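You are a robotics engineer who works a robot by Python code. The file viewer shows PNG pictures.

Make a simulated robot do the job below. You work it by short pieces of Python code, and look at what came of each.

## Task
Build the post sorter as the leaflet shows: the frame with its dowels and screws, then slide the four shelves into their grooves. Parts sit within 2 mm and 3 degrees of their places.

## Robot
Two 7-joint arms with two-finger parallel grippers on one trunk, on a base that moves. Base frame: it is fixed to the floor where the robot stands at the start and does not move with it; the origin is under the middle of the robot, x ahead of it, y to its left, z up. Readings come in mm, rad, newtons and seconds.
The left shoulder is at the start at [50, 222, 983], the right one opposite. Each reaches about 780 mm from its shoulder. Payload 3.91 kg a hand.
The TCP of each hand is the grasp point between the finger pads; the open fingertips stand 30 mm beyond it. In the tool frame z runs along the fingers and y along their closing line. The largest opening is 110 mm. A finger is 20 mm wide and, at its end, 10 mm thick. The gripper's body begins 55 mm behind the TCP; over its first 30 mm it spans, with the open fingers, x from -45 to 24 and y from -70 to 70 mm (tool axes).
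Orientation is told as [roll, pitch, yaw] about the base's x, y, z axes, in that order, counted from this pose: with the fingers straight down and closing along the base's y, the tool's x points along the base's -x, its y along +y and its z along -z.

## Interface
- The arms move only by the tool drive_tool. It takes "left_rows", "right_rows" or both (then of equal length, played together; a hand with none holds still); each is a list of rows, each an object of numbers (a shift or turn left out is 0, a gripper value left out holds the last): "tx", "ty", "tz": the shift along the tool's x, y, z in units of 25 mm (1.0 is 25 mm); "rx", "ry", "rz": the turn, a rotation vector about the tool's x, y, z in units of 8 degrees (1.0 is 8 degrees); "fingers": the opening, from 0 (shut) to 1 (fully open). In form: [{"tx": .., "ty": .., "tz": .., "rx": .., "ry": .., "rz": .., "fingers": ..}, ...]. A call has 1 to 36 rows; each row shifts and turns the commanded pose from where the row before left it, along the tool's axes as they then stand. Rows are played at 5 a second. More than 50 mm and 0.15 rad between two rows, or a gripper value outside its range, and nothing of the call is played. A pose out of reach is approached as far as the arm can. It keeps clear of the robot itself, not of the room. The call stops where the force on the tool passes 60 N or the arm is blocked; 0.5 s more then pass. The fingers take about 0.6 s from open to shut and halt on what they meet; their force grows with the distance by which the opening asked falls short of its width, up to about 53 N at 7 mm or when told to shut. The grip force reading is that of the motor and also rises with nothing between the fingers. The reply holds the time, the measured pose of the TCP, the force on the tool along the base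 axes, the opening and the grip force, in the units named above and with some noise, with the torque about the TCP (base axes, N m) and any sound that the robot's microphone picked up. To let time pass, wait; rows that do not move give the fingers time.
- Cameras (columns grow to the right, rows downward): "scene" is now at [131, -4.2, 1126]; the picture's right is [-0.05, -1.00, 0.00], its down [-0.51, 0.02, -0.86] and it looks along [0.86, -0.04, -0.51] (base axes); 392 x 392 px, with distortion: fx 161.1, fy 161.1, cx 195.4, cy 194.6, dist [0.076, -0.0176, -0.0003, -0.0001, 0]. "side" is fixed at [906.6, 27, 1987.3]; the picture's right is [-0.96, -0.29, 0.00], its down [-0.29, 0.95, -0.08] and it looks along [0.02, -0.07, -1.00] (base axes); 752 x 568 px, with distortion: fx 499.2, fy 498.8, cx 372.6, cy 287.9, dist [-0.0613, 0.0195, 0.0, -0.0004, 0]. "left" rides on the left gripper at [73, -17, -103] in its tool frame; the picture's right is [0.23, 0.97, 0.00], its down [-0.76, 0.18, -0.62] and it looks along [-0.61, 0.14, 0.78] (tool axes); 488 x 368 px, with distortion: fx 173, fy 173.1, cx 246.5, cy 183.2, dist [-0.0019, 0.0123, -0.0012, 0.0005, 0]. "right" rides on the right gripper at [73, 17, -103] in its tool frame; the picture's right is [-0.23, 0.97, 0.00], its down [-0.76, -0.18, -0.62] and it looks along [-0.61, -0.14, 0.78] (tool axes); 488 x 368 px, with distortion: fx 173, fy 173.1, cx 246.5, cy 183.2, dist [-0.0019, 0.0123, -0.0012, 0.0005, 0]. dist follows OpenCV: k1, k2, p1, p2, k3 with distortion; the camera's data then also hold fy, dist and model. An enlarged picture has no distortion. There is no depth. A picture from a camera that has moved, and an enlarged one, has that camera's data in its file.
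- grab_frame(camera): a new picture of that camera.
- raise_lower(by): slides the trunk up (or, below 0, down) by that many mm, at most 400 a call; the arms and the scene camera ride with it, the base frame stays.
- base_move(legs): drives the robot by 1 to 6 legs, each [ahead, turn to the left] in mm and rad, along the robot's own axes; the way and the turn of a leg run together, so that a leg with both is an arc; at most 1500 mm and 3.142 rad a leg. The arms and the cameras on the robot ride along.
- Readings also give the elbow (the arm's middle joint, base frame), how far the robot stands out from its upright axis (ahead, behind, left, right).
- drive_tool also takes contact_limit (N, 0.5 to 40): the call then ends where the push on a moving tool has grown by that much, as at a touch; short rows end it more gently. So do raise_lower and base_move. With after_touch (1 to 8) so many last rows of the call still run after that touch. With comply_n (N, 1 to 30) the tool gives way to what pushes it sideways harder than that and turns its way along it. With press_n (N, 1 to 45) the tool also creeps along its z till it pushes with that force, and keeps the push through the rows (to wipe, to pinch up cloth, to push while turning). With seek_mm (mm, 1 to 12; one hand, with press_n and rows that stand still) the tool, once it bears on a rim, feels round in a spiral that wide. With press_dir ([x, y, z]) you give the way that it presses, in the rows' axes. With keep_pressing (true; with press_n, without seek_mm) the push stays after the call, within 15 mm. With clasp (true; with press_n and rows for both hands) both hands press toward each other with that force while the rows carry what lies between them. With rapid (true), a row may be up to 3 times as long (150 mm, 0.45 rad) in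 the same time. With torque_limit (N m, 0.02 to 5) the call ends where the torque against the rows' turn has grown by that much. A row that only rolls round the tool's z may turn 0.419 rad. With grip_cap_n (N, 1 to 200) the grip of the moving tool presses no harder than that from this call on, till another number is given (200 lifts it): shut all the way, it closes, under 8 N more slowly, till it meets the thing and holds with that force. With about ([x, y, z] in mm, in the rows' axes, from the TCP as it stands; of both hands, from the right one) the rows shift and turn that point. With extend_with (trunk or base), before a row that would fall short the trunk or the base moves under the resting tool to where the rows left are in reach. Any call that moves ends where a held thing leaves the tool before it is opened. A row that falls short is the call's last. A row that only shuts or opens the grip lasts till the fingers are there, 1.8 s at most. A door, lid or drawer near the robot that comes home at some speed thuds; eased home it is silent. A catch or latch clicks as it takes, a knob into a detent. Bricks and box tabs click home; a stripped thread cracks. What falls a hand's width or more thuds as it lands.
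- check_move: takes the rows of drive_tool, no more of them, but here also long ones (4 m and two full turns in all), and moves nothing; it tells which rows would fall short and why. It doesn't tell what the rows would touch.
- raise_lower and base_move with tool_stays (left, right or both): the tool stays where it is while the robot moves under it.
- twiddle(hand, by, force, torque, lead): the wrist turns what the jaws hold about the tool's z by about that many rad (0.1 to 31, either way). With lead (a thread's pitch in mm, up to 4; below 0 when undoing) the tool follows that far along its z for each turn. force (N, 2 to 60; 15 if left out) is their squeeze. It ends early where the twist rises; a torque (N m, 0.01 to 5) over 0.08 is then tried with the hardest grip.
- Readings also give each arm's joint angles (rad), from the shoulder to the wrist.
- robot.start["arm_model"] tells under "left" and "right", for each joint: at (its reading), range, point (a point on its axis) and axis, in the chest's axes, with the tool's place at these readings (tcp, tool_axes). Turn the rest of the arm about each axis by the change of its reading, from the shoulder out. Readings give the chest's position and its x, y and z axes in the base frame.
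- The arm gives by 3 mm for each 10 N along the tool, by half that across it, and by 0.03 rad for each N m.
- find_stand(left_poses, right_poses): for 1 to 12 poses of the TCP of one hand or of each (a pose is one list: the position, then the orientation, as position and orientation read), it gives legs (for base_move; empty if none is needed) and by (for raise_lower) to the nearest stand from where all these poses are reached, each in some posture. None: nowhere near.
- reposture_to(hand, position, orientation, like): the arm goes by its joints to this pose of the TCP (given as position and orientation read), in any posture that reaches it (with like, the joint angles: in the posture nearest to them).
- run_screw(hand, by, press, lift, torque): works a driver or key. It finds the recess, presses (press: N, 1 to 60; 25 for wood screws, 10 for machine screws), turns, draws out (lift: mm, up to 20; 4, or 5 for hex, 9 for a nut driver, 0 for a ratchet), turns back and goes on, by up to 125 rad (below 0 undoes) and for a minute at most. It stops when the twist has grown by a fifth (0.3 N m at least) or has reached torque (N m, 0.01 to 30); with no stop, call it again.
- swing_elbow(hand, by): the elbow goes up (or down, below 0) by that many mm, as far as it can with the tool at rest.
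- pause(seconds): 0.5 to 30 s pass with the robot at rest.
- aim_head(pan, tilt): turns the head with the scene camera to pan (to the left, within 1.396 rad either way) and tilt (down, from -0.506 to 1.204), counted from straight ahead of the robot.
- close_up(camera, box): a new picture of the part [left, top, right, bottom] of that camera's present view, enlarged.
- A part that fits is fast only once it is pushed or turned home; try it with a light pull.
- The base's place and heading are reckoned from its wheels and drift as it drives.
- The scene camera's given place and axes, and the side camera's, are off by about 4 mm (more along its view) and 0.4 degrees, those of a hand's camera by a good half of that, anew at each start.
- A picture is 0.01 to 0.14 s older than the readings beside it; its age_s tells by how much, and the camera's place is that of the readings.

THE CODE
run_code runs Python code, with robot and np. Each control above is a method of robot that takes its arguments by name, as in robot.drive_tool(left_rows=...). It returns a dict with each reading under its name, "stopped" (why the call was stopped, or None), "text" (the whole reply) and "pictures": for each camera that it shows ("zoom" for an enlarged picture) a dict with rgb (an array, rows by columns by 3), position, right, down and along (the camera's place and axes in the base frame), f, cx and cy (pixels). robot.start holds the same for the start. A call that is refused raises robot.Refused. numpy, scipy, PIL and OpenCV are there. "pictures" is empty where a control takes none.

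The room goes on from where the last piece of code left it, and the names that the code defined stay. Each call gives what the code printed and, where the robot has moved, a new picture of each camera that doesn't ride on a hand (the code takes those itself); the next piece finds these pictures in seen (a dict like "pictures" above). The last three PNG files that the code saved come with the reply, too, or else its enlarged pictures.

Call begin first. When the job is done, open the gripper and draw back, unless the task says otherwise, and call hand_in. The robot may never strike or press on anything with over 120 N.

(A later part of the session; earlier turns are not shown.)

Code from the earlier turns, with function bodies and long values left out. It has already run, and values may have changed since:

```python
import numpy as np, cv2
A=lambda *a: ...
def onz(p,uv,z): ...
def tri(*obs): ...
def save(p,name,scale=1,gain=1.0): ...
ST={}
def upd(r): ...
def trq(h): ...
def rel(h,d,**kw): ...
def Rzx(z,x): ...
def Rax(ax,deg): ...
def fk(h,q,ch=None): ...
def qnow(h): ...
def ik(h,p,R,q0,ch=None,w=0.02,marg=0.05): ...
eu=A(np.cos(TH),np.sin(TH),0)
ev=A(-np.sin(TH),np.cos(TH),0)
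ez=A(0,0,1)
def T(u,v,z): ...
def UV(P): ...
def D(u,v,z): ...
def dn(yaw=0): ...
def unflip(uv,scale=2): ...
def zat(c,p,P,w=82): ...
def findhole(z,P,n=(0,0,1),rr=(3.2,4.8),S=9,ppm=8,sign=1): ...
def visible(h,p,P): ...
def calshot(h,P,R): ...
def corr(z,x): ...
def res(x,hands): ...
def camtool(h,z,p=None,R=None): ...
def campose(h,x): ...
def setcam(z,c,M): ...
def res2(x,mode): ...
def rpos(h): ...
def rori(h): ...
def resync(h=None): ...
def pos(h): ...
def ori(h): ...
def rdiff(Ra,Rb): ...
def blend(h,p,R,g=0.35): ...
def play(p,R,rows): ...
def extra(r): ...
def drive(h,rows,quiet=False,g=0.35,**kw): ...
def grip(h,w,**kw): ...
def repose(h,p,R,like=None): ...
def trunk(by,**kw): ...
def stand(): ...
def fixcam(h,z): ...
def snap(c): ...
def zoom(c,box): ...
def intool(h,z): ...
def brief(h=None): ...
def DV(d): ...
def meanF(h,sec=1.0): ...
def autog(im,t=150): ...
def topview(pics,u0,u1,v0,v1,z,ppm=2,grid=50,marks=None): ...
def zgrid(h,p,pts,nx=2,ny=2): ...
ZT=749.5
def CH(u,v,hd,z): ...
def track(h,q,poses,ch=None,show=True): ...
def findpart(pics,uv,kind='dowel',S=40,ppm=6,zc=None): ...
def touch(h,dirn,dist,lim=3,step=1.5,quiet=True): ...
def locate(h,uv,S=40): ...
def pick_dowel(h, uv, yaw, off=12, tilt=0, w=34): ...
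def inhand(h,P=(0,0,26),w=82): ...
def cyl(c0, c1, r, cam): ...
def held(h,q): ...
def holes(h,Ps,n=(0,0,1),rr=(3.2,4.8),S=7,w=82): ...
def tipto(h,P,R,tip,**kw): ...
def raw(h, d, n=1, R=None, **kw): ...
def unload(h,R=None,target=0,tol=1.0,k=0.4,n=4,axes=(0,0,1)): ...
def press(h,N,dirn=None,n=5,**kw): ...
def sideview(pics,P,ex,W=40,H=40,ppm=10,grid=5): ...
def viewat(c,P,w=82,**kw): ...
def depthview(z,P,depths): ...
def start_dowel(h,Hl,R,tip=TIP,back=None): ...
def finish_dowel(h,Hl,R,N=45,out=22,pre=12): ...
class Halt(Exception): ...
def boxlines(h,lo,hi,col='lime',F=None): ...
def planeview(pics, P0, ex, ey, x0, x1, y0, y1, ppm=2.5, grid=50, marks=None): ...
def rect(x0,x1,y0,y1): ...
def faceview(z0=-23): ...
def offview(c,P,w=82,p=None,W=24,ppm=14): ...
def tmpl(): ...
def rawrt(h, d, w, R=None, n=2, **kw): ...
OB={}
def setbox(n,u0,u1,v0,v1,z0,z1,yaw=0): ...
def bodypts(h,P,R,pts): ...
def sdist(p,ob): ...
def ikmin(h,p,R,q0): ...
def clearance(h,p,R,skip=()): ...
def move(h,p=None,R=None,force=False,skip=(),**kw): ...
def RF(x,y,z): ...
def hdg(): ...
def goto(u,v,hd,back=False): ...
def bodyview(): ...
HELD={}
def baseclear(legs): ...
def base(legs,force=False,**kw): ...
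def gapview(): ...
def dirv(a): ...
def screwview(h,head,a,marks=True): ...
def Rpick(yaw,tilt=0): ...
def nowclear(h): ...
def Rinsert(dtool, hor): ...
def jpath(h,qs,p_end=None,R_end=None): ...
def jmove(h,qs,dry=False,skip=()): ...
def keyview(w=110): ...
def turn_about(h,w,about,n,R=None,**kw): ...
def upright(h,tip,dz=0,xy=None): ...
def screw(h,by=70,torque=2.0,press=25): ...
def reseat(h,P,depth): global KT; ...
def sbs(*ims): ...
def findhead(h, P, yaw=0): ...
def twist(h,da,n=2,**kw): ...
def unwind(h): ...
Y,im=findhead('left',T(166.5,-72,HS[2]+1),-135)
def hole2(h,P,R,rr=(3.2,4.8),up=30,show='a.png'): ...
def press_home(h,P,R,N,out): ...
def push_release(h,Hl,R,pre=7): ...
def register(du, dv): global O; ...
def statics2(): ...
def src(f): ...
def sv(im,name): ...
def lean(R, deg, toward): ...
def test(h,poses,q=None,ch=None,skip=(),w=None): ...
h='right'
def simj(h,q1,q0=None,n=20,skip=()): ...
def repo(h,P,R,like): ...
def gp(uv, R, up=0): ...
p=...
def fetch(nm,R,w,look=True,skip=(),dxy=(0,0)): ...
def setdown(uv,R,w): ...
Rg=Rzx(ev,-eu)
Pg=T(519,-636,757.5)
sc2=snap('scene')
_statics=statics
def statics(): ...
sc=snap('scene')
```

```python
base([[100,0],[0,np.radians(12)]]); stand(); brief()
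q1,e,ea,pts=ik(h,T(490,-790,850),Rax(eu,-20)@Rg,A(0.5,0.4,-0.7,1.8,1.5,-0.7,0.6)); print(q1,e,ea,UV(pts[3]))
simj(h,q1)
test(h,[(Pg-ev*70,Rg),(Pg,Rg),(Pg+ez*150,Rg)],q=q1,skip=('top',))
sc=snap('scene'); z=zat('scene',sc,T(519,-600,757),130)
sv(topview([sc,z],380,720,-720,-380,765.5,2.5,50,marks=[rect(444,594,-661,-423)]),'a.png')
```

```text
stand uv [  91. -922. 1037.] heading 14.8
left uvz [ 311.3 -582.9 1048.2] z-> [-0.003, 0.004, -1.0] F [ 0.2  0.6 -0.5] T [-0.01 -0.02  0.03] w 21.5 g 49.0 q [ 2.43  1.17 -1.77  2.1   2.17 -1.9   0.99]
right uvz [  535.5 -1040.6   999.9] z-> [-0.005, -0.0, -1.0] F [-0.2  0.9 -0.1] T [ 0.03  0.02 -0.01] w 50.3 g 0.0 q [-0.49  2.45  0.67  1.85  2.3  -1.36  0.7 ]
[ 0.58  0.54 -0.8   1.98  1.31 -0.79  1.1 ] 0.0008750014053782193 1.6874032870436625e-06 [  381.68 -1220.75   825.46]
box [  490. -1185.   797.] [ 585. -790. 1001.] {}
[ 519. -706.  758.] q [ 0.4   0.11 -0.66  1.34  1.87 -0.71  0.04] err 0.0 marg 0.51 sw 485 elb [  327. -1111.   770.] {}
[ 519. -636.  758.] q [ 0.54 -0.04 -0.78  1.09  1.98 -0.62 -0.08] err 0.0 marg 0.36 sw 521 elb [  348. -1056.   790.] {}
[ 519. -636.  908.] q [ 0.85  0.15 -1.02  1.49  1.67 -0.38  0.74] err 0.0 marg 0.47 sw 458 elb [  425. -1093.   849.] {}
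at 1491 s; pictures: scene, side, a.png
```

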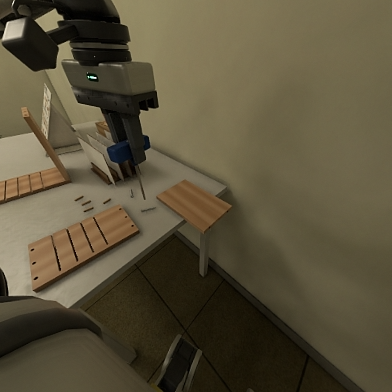

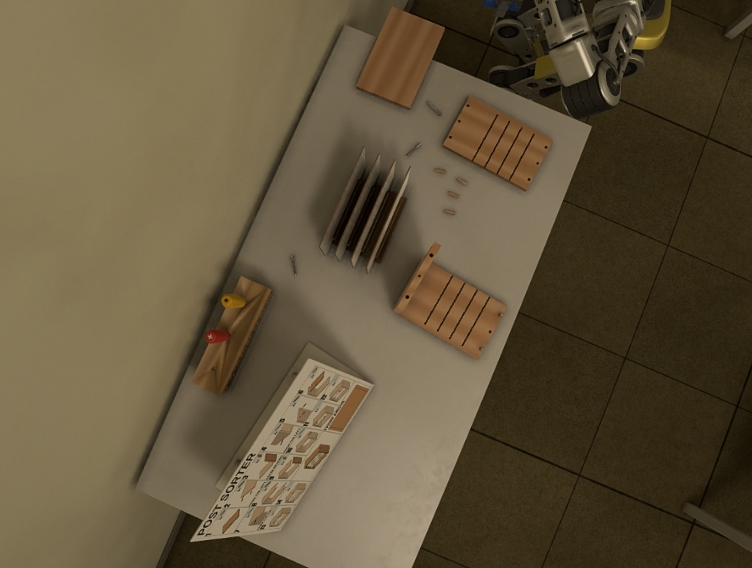

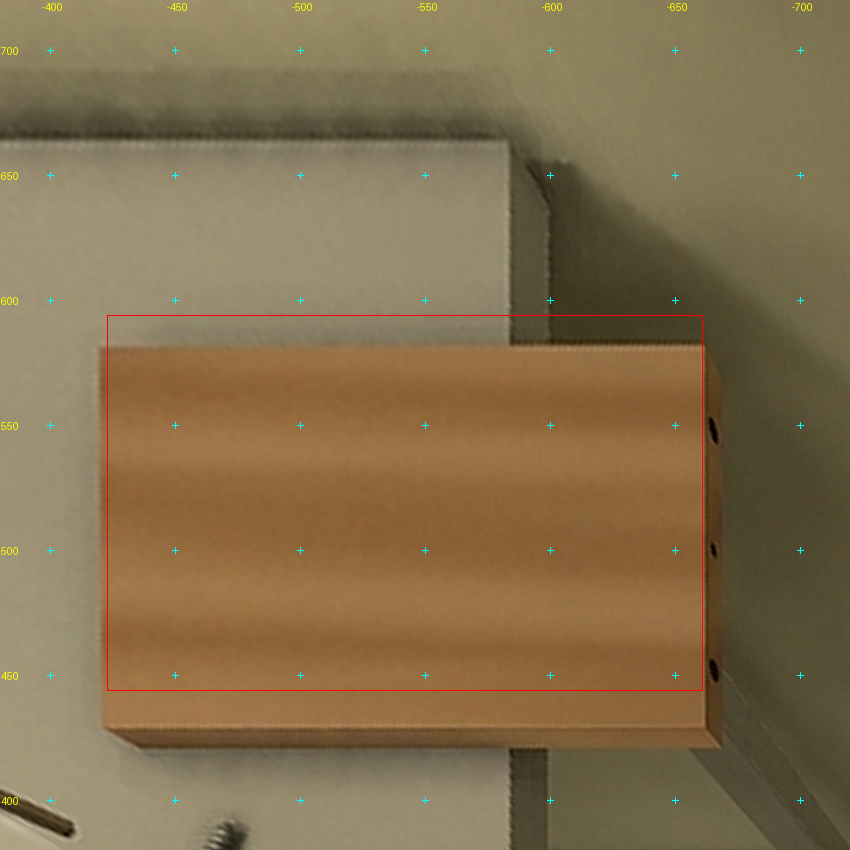

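```python
register(-14,0); setbox('top',444,594,-661,-423,749.5,766)
setbox('w_bot',262,292,-78,82,750,1006); setbox('w_side',35,292,-65,105,750,787)
Pg=T(519,-636,757.5)
move(h,T(480,-1000,980),dn(20))
Pt,Rt=T(480,-800,860),Rax(eu,-20)@Rg
q1,e,ea,pts=ik(h,Pt,Rt,A(0.5,0.4,-0.7,1.8,1.5,-0.7,0.6)); print(q1,e,ea,UV(pts[3]))
w=simj(h,q1)
if not w or min(w.values())>30: repo(h,Pt,Rt,q1)
brief(h)
move(h,T(519,-730,757.5),Rg,fingers=60/110); upd(robot.pause(seconds=0.5)); brief(h)
p=snap(h); save(p,'a.png',2)
Y,im,ob=holes(h,[T(519+k*48,-661,757.5) for k in(-1,1)],n=ev,S=10); sv(im,'b.png')
```

```text
[ 0.54  0.57 -0.78  2.1   1.24 -0.81  1.19] 0.00178973463298549 3.5464285646328546e-06 [  387.07 -1232.22   823.16]
box [  480. -1133.   822.] [ 572. -800.  982.] {}
Traceback (most recent call last):
  File "code161", line 8, in <module>
    if not w or min(w.values())>30: repo(h,Pt,Rt,q1)
                                    ~~~~^^^^^^^^^^^^
  File "code138", line 2, in repo
    r=upd(robot.reposture_to(hand=h,position=[float(x) for x in P],orientation=[float(x) for x in R2o(R)],like=[float(x) for x in like])); resync()
          ~~~~~~~~~~~~~~~~~~^^^^^^^^^^^^^^^^^^^^^^^^^^^^^^^^^^^^^^^^^^^^^^^^^^^^^^^^^^^^^^^^^^^^^^^^^^^^^^^^^^^^^^^^^^^^^^^^^^^^^^^^^^^^
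Refused: it found no way there; nothing moved
at 1492 s; pictures: scene, side
```

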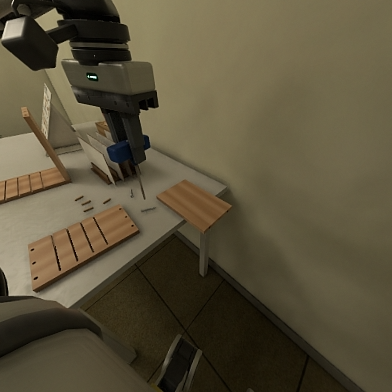

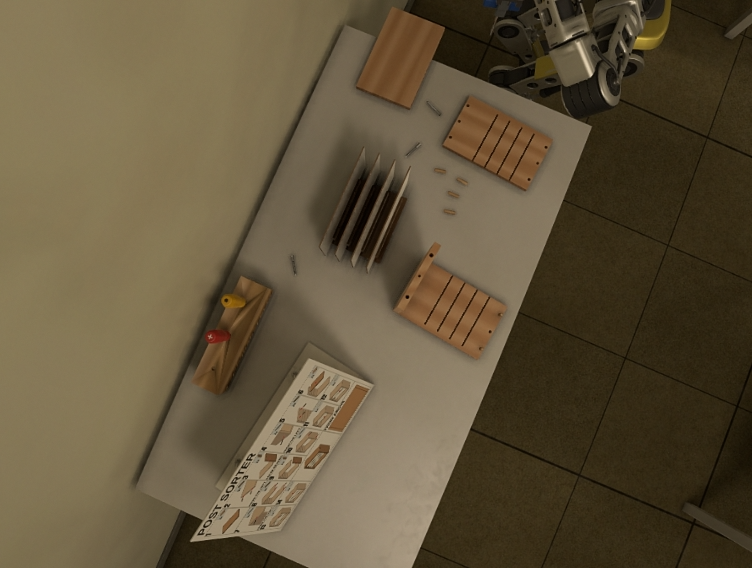

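```python
q0=qnow(h); print(q0)
qm=q0+(q1-q0)*0.55; Pm,Rm_,pts=fk(h,qm); print(UV(Pm),DV(Rm_[:,2]),UV(pts[3]))
simj(h,qm)
repo(h,Pm,Rm_,qm); brief(h)
w=simj(h,q1)
```

```text
[-0.57  2.42  0.9   2.1   2.23 -1.34  0.95]
[  572.32 -1107.78   863.75] [ 0.26  0.56 -0.79] [  305.33 -1402.11   988.64]
box [  480. -1133.   864.] [ 572. -999.  982.] {}
None [] [ 0.05  1.41 -0.04  2.09  1.69 -1.04  1.08]
right uvz [  573.3 -1107.6   863.6] z-> [0.258, 0.559, -0.788] F [-0.7  0.6 -0.5] T [-0.02 -0.01  0.05] w 50.3 g 0.0 q [ 0.05  1.41 -0.04  2.09  1.69 -1.04  1.08]
box [  479. -1108.   822.] [ 572. -800.  863.] {}
at 1494 s; pictures: scene, side
```

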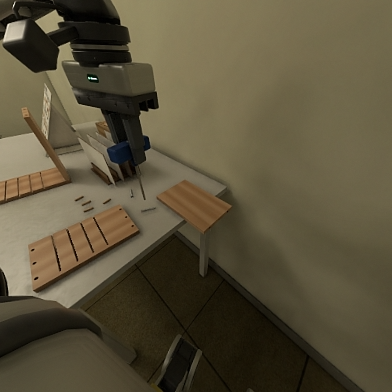

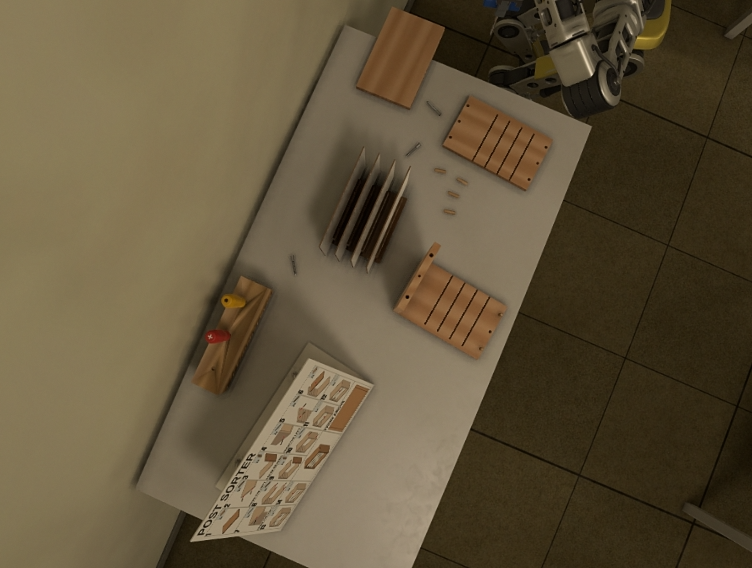

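```python
repo(h,Pt,Rt,q1)
move(h,T(519,-735,757.5),Rg,fingers=60/110); upd(robot.pause(seconds=0.5)); brief(h)
p=snap(h); save(p,'a.png',2)
sv(planeview([p]+zgrid(h,p,[T(430,-661,745),T(610,-661,770)],1,2),T(519,-661,757.5),eu,ez,-100,100,-25,25,ppm=5,grid=10),'b.png')
```

```text
None [] [ 0.71  0.69 -0.99  2.09  1.28 -0.63  1.28]
right uvz [ 518.5 -735.7  758. ] z-> [0.001, 1.0, 0.0] F [0.2 0.6 0.5] T [0.02 0.03 0.06] w 60.5 g 0.1 q [ 0.39  0.27 -0.78  1.47  2.02 -0.61  0.01]
at 1498 s; pictures: scene, side, a.png, b.png
```

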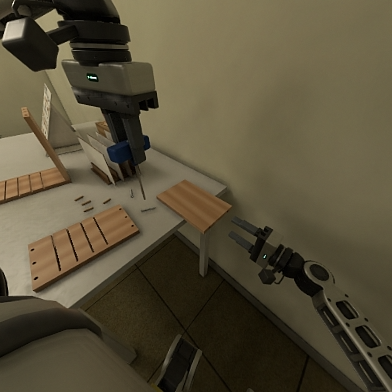

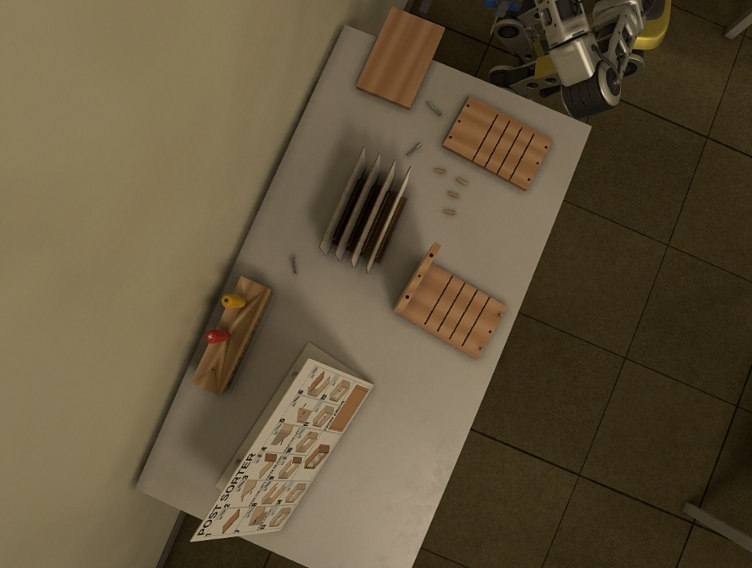

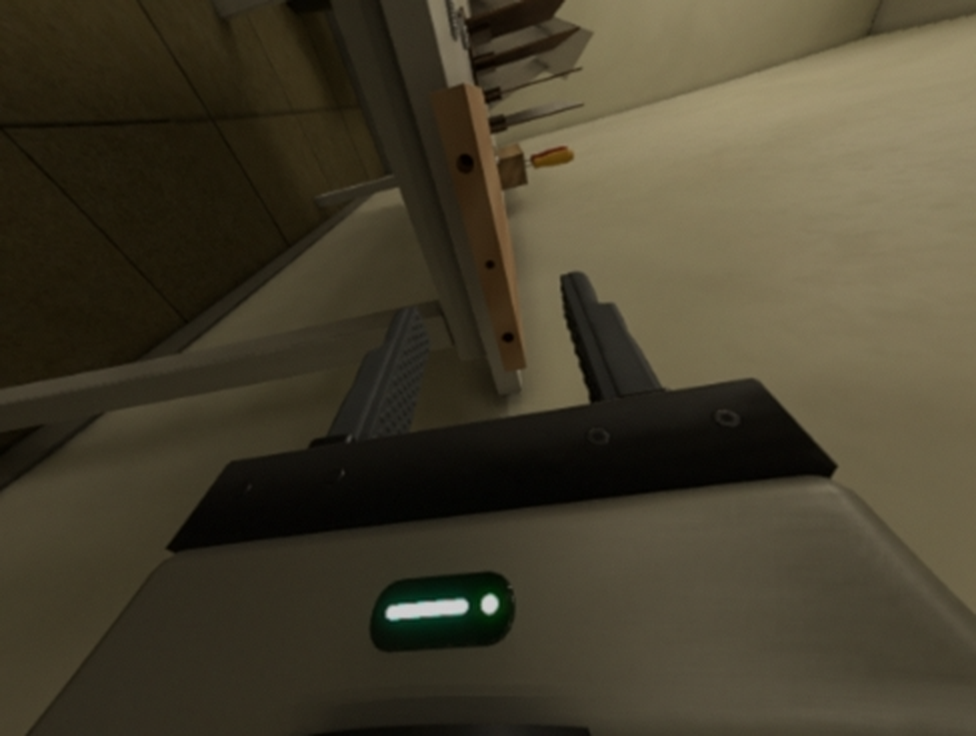

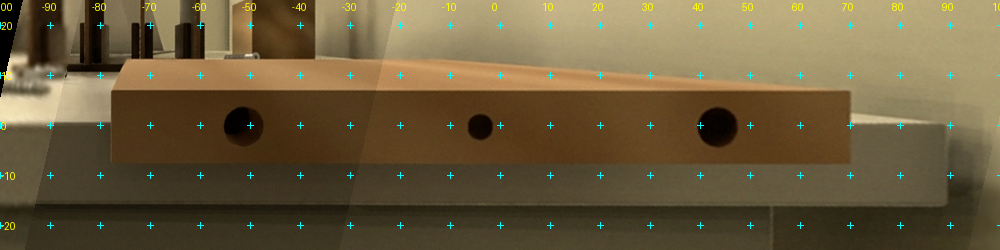

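```python
Y1,im1,ob1=holes(h,[T(519-51,-661,757.5),T(519+44,-661,757.5)],n=ev,S=8)
move(h,T(560,-690,850),Rax(eu,-30)@Rg); upd(robot.pause(seconds=0.5))
Y2,im2,ob2=holes(h,Y1,n=ev,S=8)
HH=[tri(a,b) for a,b in zip(ob1,ob2)]; print([(UV(x[0]),x[1]) for x in HH], np.linalg.norm(HH[0][0]-HH[1][0]))
p=snap(h); zs=zgrid(h,p,[T(430,-670,765),T(610,-670,765),T(430,-410,765),T(610,-410,765)],2,2)
sv(topview([p]+zs,420,620,-680,-400,764.7,4,20),'a.png'); sv(sbs(im1,im2),'b.png')
```

```text
hole [ 467.69 -661.    757.29] r 3.91 sc 0.99
  hole [ 562.55 -661.    757.16] r 3.94 sc 1.00
  hole [ 467.5  -661.    760.96] r 3.82 sc 0.99
  hole [ 561.52 -661.    759.73] r 3.91 sc 0.99
[(array([ 467.51, -658.51,  757.16]), [0.5, 0.5]), (array([ 563.14, -659.36,  757.02]), [0.42, 0.42])] 95.62689132772805
at 1500 s; pictures: scene, side, a.png, b.png
```

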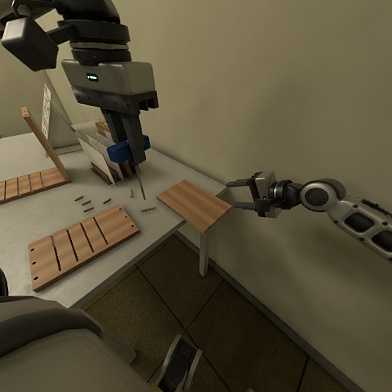

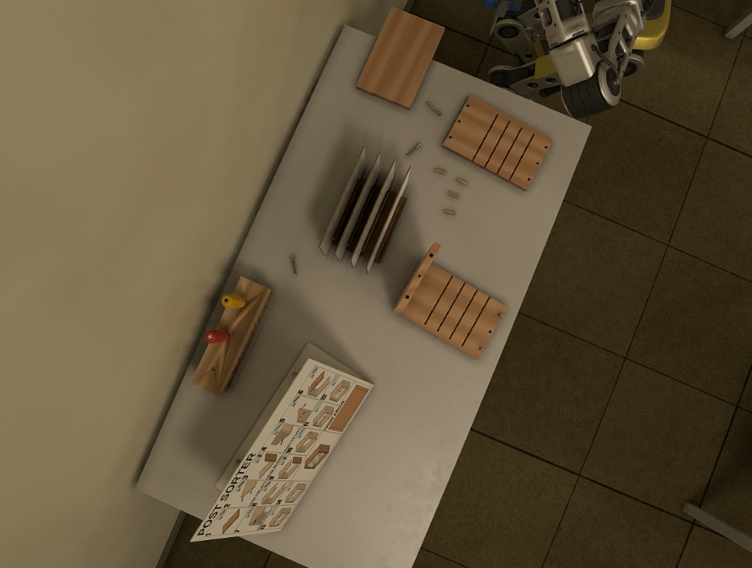

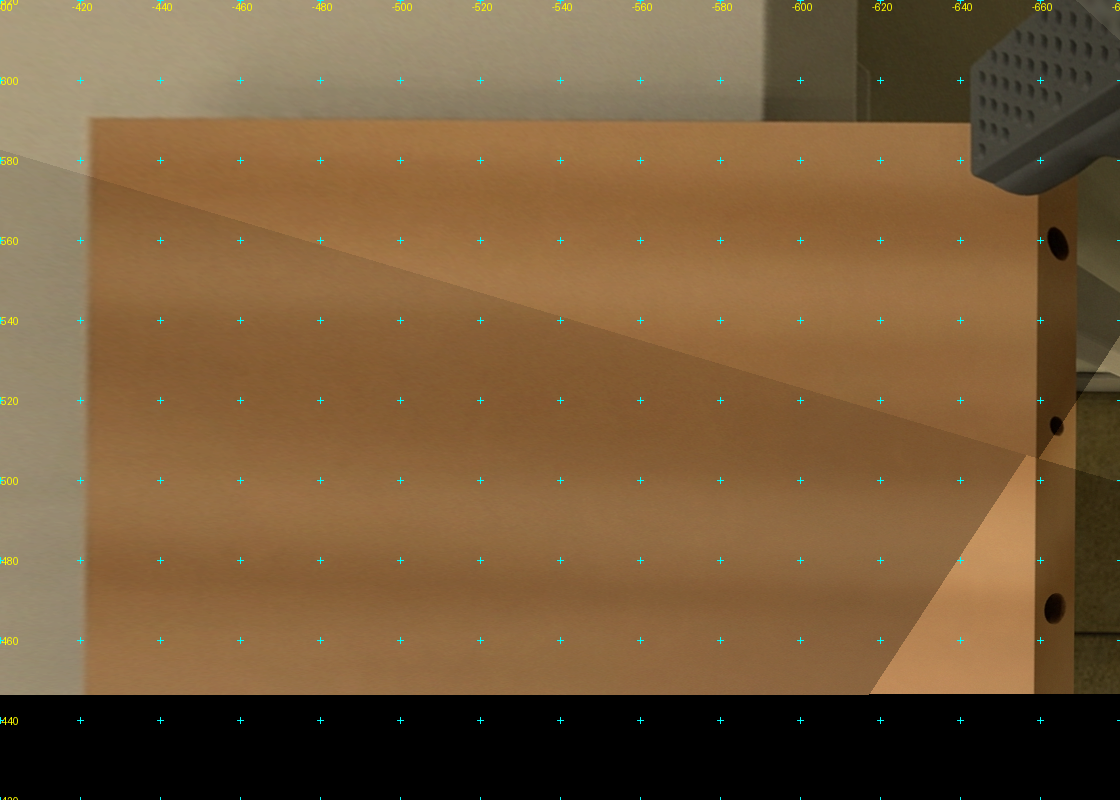

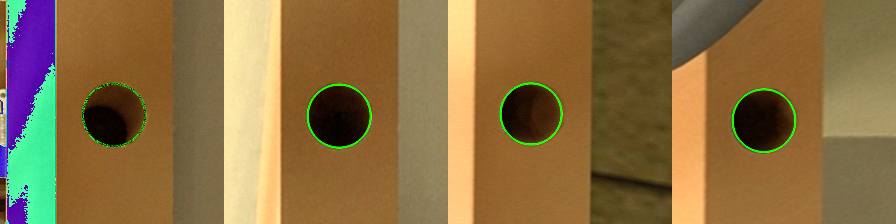

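```python
dz_=dirv(89.6); Rg=Rzx(dz_,np.cross(ez,dz_)); print(DV(Rg[:,0]),DV(Rg[:,1]))
E=T(515.2,-659,757.2); Pg=E+dz_*25
move(h,E-dz_*70,Rg,fingers=44/110,skip=('top',)); move(h,Pg,Rg,contact_limit=3,step=10,skip=('top',)); upd(robot.pause(seconds=0.5)); brief(h)
grip(h,0,grip_cap_n=15); print(meanF(h,0.5),ST[h+'_grip_width'],trq(h))
grip(h,0,grip_cap_n=200); print(meanF(h,0.5),ST[h+'_grip_width'],trq(h)); brief(h)
save(snap(h),'a.png',2)
```

```text
[-1.    0.01  0.  ] [0. 0. 1.]
right uvz [ 514.9 -633.   758. ] z-> [0.002, 1.0, -0.006] F [ 0.8  0.2 -0.5] T [-0.02 -0.02 -0.06] w 44.4 g 0.1 q [ 0.54  0.   -0.87  1.17  2.02 -0.53 -0.06]
[ 0.05  0.83 -0.21] 14.7 [ 0.17  0.08 -0.06]
[-0.02 -0.87  0.04] 14.7 [ 0.02  0.21 -0.07]
right uvz [ 514.7 -632.9  757.7] z-> [0.005, 1.0, -0.002] F [-0.1  1.  -0.4] T [-0.    0.21 -0.07] w 14.7 g 47.2 q [ 0.53 -0.   -0.87  1.16  2.03 -0.53 -0.07]
at 1511 s; pictures: scene, side, a.png
```

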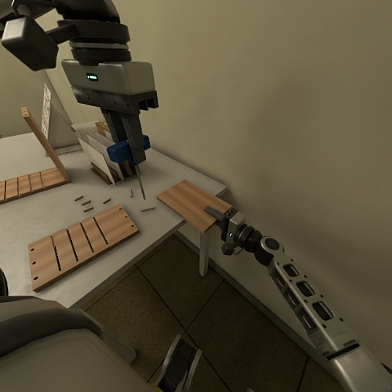

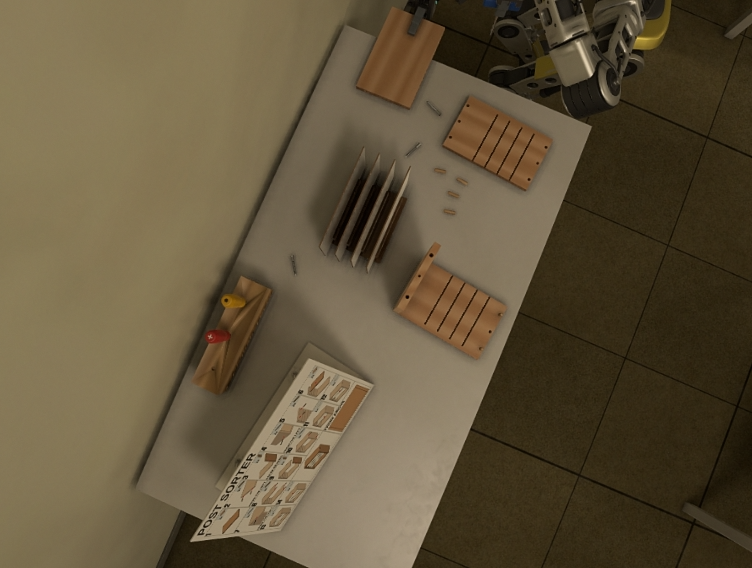

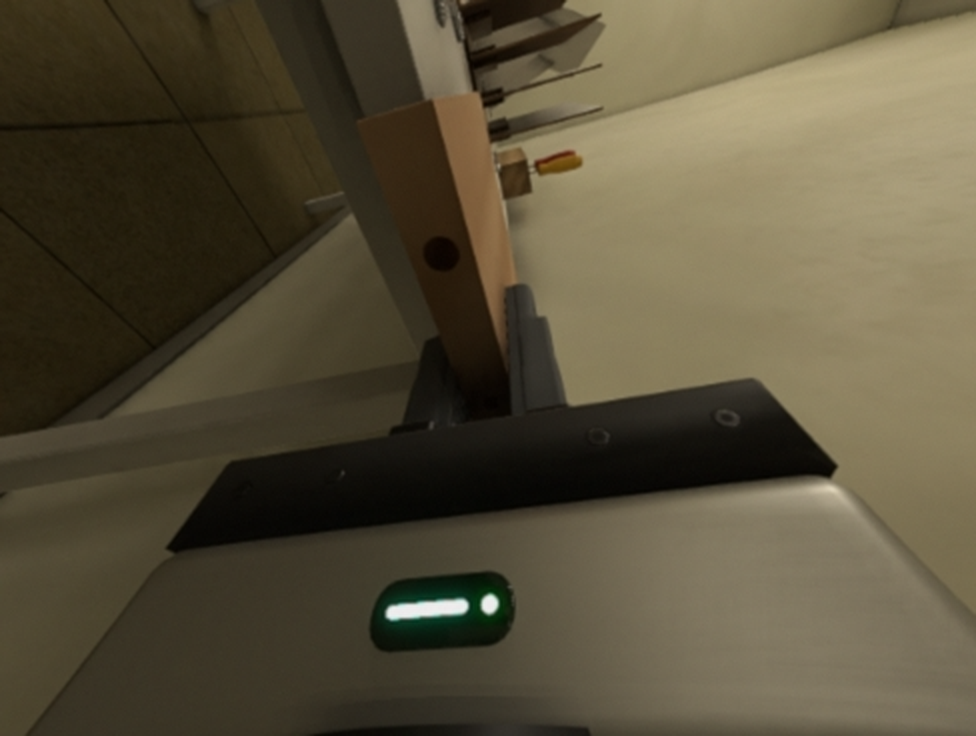

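```python
PT=(rori(h).T@(E-rpos(h)), rori(h).T@dz_); print(PT)
HELD[h]=[(x,0,z) for x in(-75,75) for z in(-26,214)]
del OB['top']
rel(h,ez*25,step=8); print(meanF(h,0.5),trq(h))
move(h,T(510,-660,880),Rg,step=25)
move(h,T(480,-760,990),Rax(eu,-45)@Rg,step=25,astep=0.1); print(qnow(h))
move(h,T(470,-900,1030),dn(0),step=25,astep=0.1); brief(h)
move(h,RF(400,-120,1040),dn(hdg()+60),step=25,astep=0.1); brief(h)
upd(robot.aim_head(pan=-0.2,tilt=0.7))
```

```text
(array([ -0.66,  -0.55, -26.1 ]), array([-0.,  0.,  1.]))
[ 0.5  -0.14 -3.72] [-0.32  0.08  0.01]
[ 1.49  0.45 -1.17  1.93  1.49 -1.16  1.74]
right uvz [ 470.  -899.5 1029.8] z-> [0.002, 0.011, -1.0] F [-0.2  0.2 -3.2] T [0.01 0.   0.02] w 14.7 g 47.8 q [ 1.93  0.49 -1.36  1.84  1.99 -1.83  1.69]
right uvz [ 522.2 -936.9 1040.7] z-> [-0.002, -0.004, -1.0] F [ 0.4  0.1 -4.2] T [-0.05 -0.02 -0.04] w 14.7 g 47.6 q [ 2.04  0.59 -1.52  1.72  2.01 -1.81  0.15]
at 1525 s; pictures: scene, side
```

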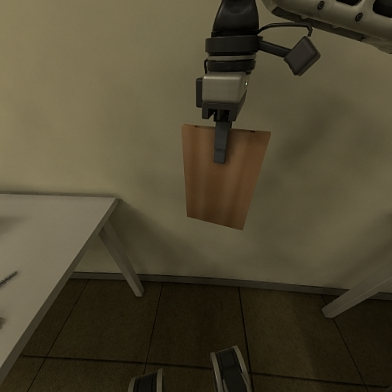

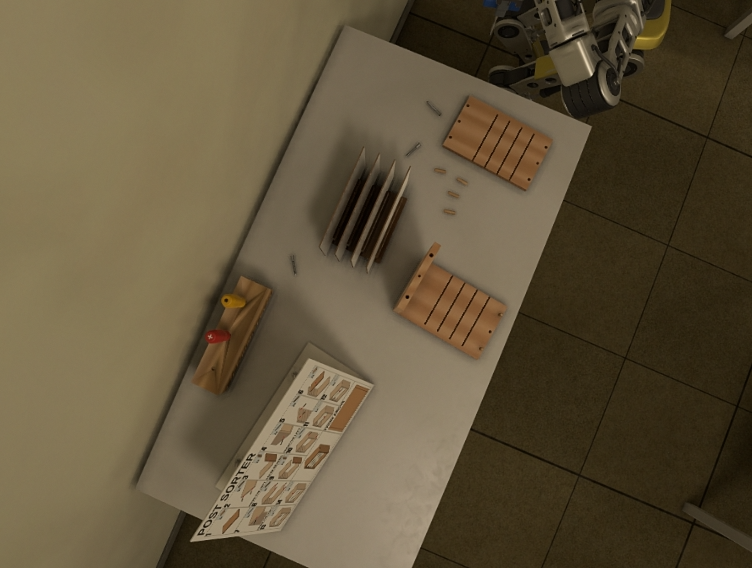

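```python
base([[0,np.radians(-hdg())],[-520,0]]); stand()
base([[0,np.radians(90-hdg())]]); stand()
base([[1020,0]]); stand()
base([[0,np.radians(-hdg())]]); stand()
trunk(70); brief()
upd(robot.aim_head(pan=-0.1,tilt=0.75)); sc=snap('scene'); save(sc,'a.png',2)
z=zat('scene',sc,T(100,20,765),130)
sv(topview([sc,z],0,300,-150,200,765.5,2.5,50,marks=[(61,77),(47,-17)]),'b.png')
```

```text
stand uv [-408. -921. 1037.] heading -0.5
stand uv [-408. -921. 1037.] heading 89.3
stand uv [-391.   91. 1038.] heading 88.6
stand uv [-391.   91. 1038.] heading -1.5
left uvz [ -81.3  354.1 1116.8] z-> [-0.001, 0.004, -1.0] F [ 0.1  0.3 -1.5] T [0.01 0.03 0.01] w 21.5 g 49.1 q [ 2.42  1.17 -1.77  2.1   2.16 -1.9   0.99]
right uvz [   5.1  -40.4 1109. ] z-> [-0.003, -0.004, -1.0] F [-0.2  1.1 -3.7] T [0.01 0.   0.  ] w 14.7 g 47.8 q [ 2.04  0.59 -1.52  1.73  2.01 -1.81  0.15]
at 1547 s; pictures: scene, side, a.png, b.png
```

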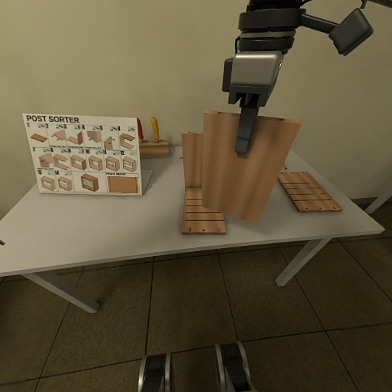

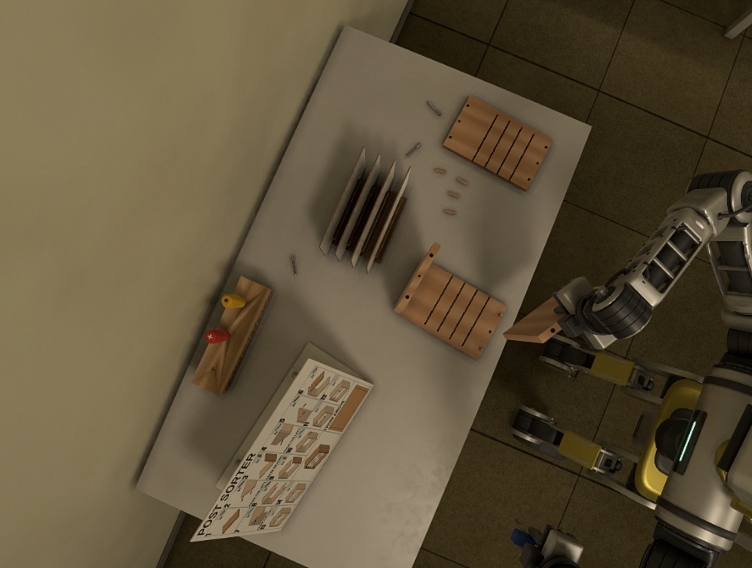

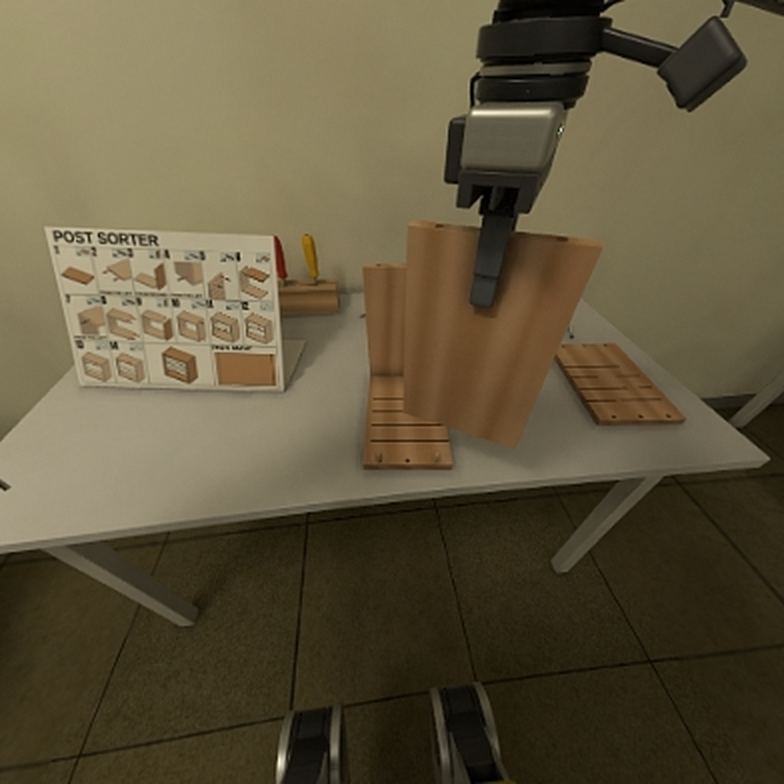

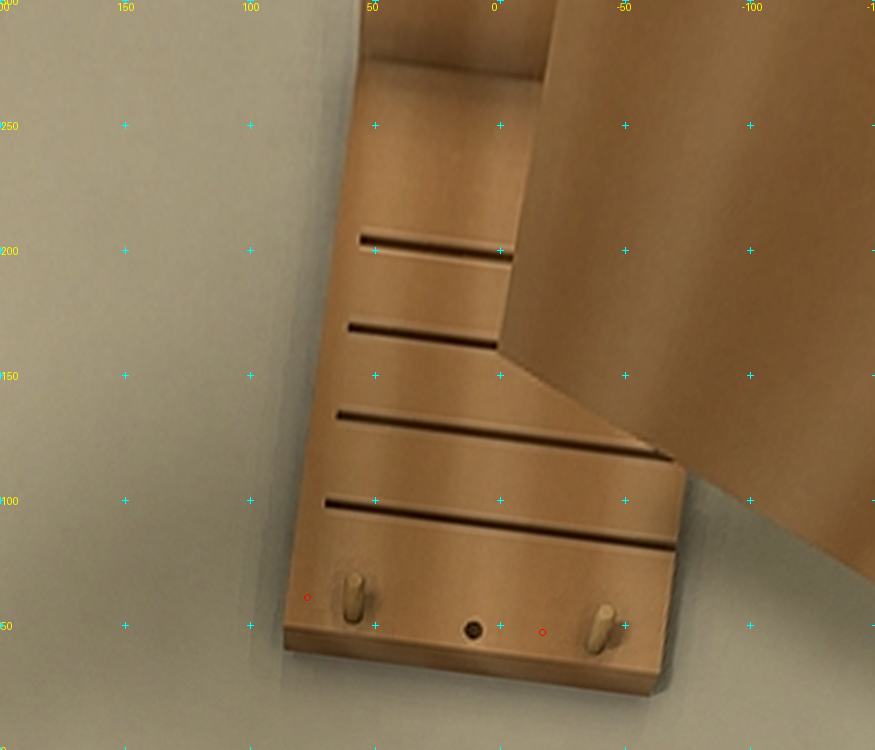

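```python
register(-6,-20)
setbox('w_bot',262,292,-78,82,750,1006); setbox('w_side',35,292,-65,105,750,787)
ZS=ZT+16; M=T(54,30,ZS+20.5); yw=83
R=dn(yw); nrm=dirv(yw-90)
LOW=A(-0.7,0,214)
tipto(h,M+nrm*25+ez*60,R,LOW,step=25); tipto(h,M+nrm*25+ez*8,R,LOW,step=10,contact_limit=3); upd(robot.pause(seconds=0.5)); brief(h)
p=snap(h); save(p,'a.png',2)
zs=[zat(h,p,M+dirv(yw)*k,82) for k in(-48,0,48)]
sv(planeview([p]+zs,M,-dirv(yw),nrm,-95,95,-30,40,ppm=6,grid=10),'b.png')
```

```text
right uvz [  77.9   26.2 1010.6] z-> [0.001, -0.0, -1.0] F [-0.  -0.5 -3.6] T [-0.02 -0.01  0.  ] w 14.7 g 47.7 q [ 1.81  0.41 -1.59  1.52  1.78 -1.66 -0.36]
at 1552 s; pictures: scene, side, a.png, b.png
```

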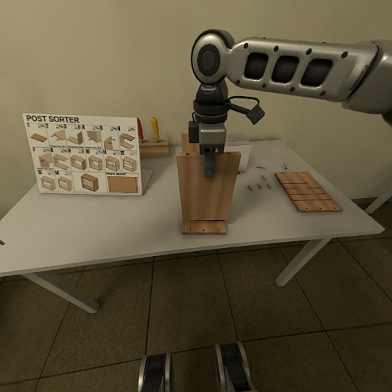

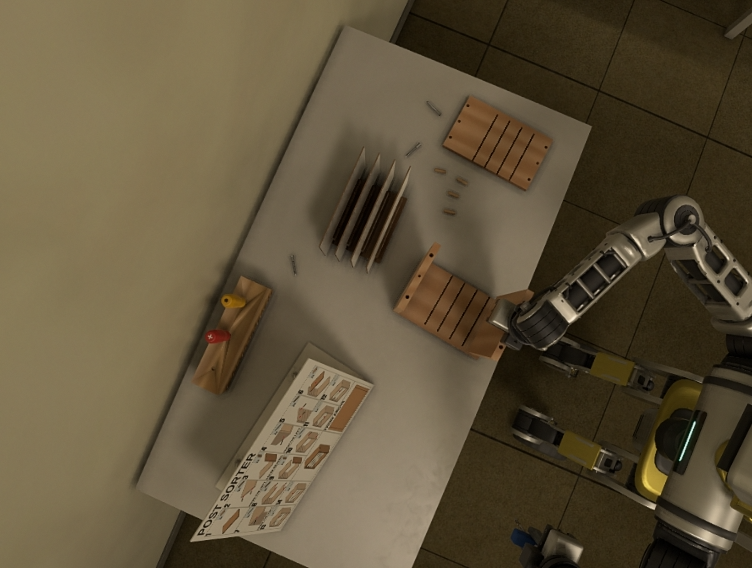

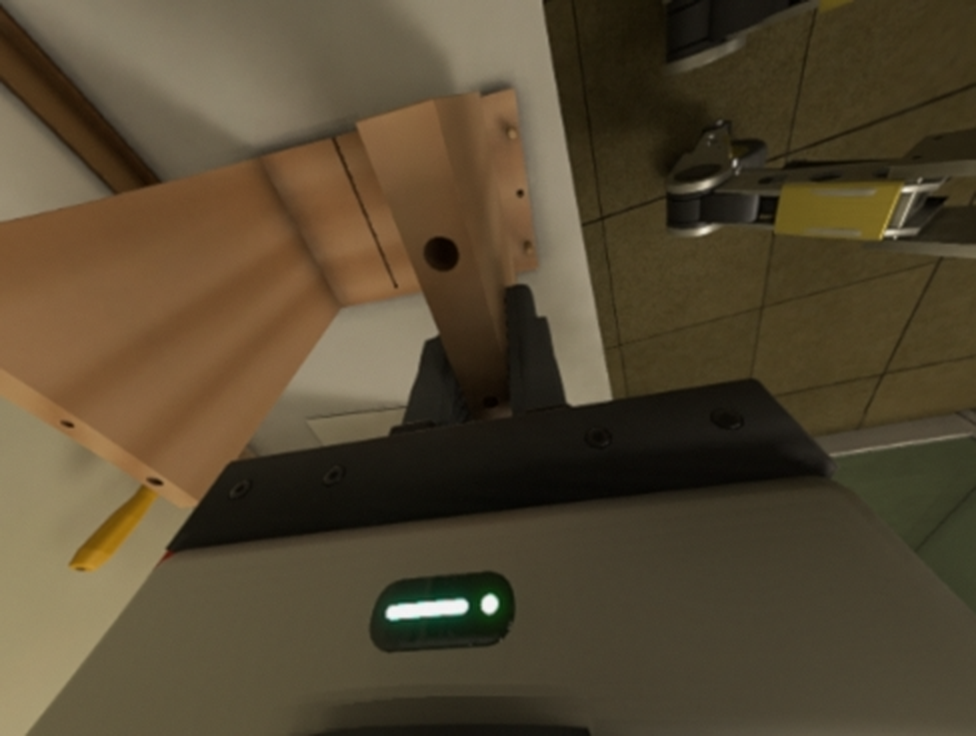

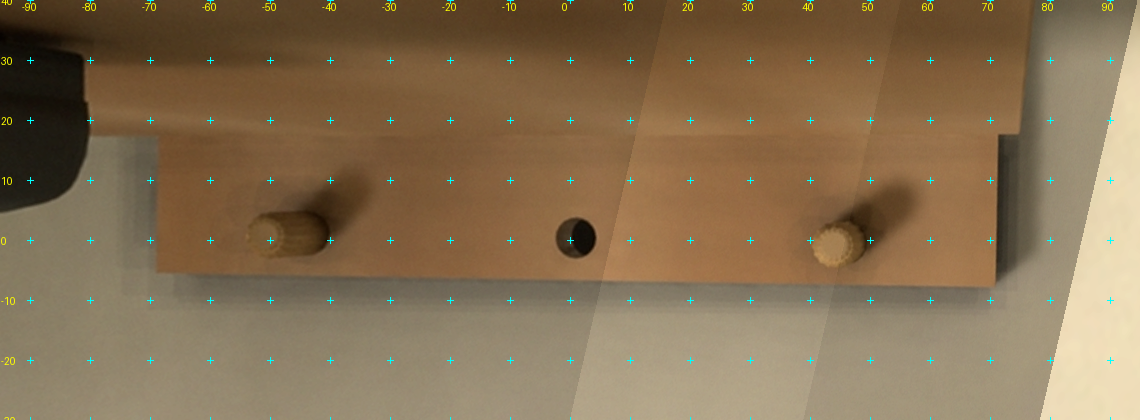

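```python
yw=81.9; M=M+dirv(83)*3.6; R=dn(yw); nrm=dirv(yw-90)
tipto(h,M+nrm*20+ez*5,R,LOW,step=5); upd(robot.pause(seconds=0.5)); brief(h); print(UV(held(h,LOW)),UV(M))
def dview(W=6):
    p=snap(h); zs=[zat(h,p,M+dirv(yw)*k,82) for k in(-48,0,48)]
    return planeview([p]+zs,M,-dirv(yw),nrm,-95,95,-20,25,ppm=7,grid=5)
sv(dview(),'b.png')
```

```text
right uvz [  74.2   30.  1005.5] z-> [0.001, 0.001, -1.0] F [-0.4  0.3 -4.9] T [-0.01  0.03 -0.02] w 14.7 g 47.5 q [ 1.8   0.41 -1.59  1.54  1.78 -1.65 -0.32]
[ 74.35  30.81 791.21] [ 54.44  33.57 786.  ]
at 1553 s; pictures: scene, side, b.png
```

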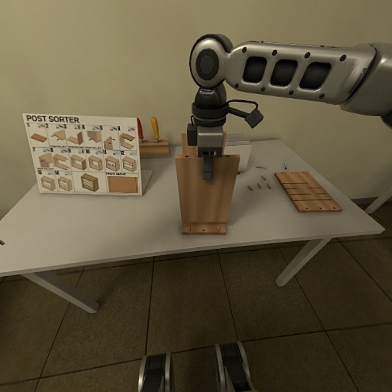

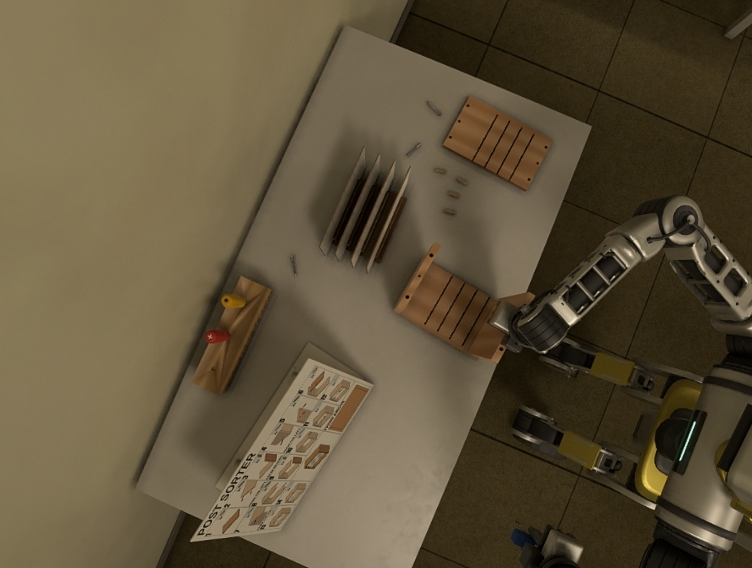

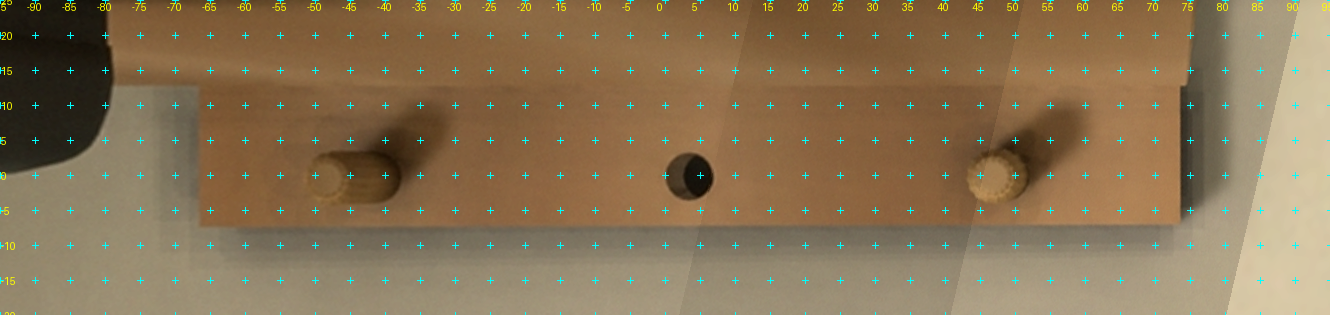

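```python
M=M+dirv(yw)*0.9-nrm*0.9; yw=82.1; R=dn(yw); nrm=dirv(yw-90)
tipto(h,M+ez*5,R,LOW,step=5,contact_limit=3); upd(robot.pause(seconds=0.5)); print(UV(held(h,LOW)),UV(M))
p=snap(h); zs=[zat(h,p,M+dirv(yw)*k,82) for k in(-48,0,60)]
sv(planeview([p]+zs,M,-dirv(yw),nrm,-90,90,-20,10,ppm=8,grid=5),'b.png')
sc=snap('scene'); zs=[zat('scene',sc,M+dirv(yw)*k,66) for k in(0,)]
sv(planeview([sc]+zs,M-nrm*8,-dirv(yw),ez,-90,90,-45,30,ppm=7,grid=10),'a.png')
```

```text
[ 53.81  34.79 791.67] [ 53.67  34.59 786.  ]
at 1555 s; pictures: scene, side, b.png, a.png
```

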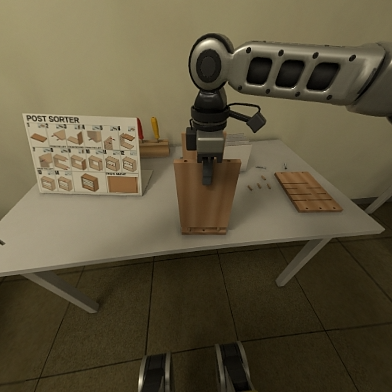

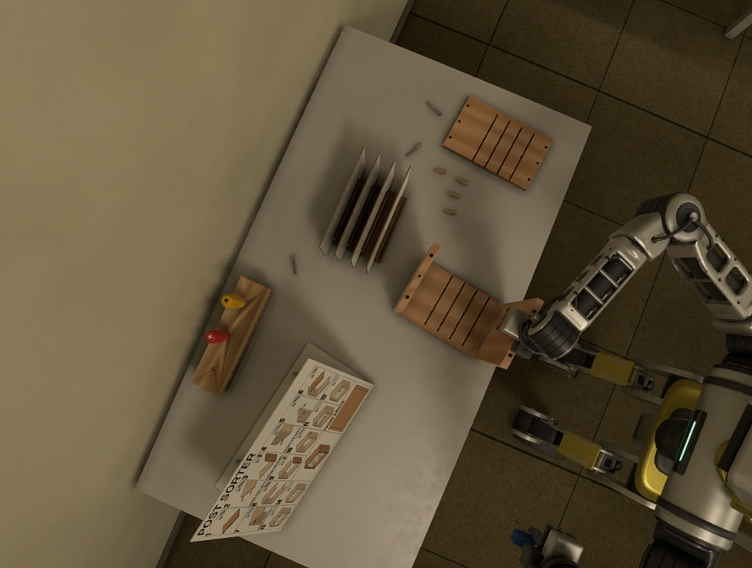

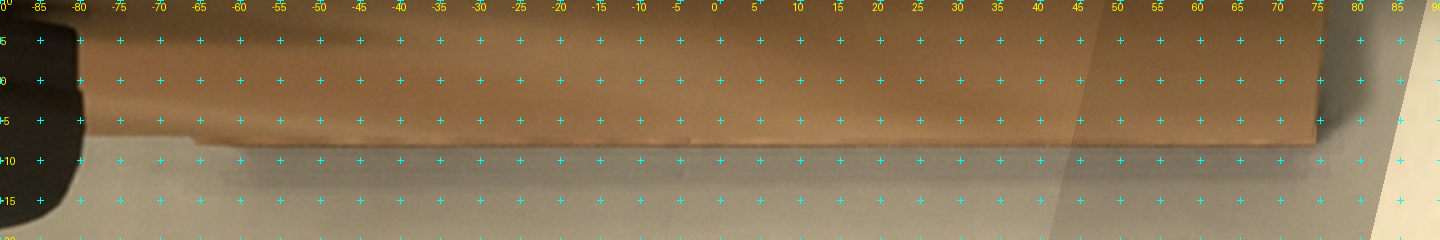

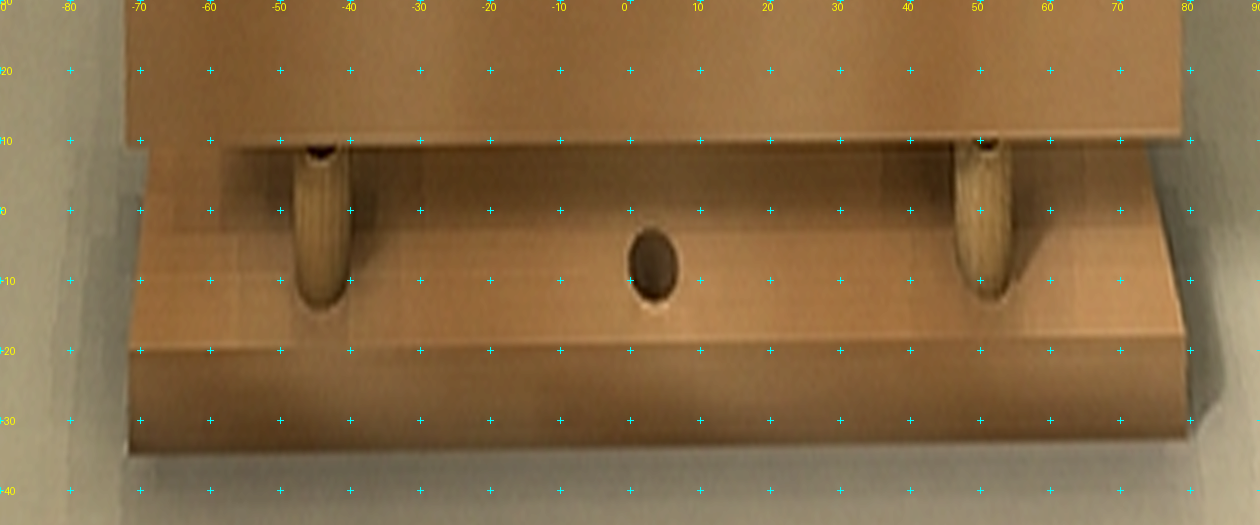

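```python
F0=meanF(h,1); print(F0,trq(h)); z0=rpos(h)[2]
def gview(name='a.png'):
    sc=snap('scene'); zs=[zat('scene',sc,M,66)]
    sv(planeview([sc]+zs,M-nrm*8,-dirv(yw),ez,-90,90,-45,30,ppm=7,grid=10),name)
ok=touch(h,-ez,16,lim=4,step=1.0); print(ok,z0-rpos(h)[2],meanF(h,1)-F0,DV(trq(h)),UV(held(h,LOW)))
gview()
```

```text
[-0.23  0.04 -3.94] [0.01 0.   0.01]
True 12.5 [0.04 0.41 0.27] [-0.04  0.08  0.05] [ 55.75  36.05 780.3 ]
at 1560 s; pictures: scene, side, a.png
```

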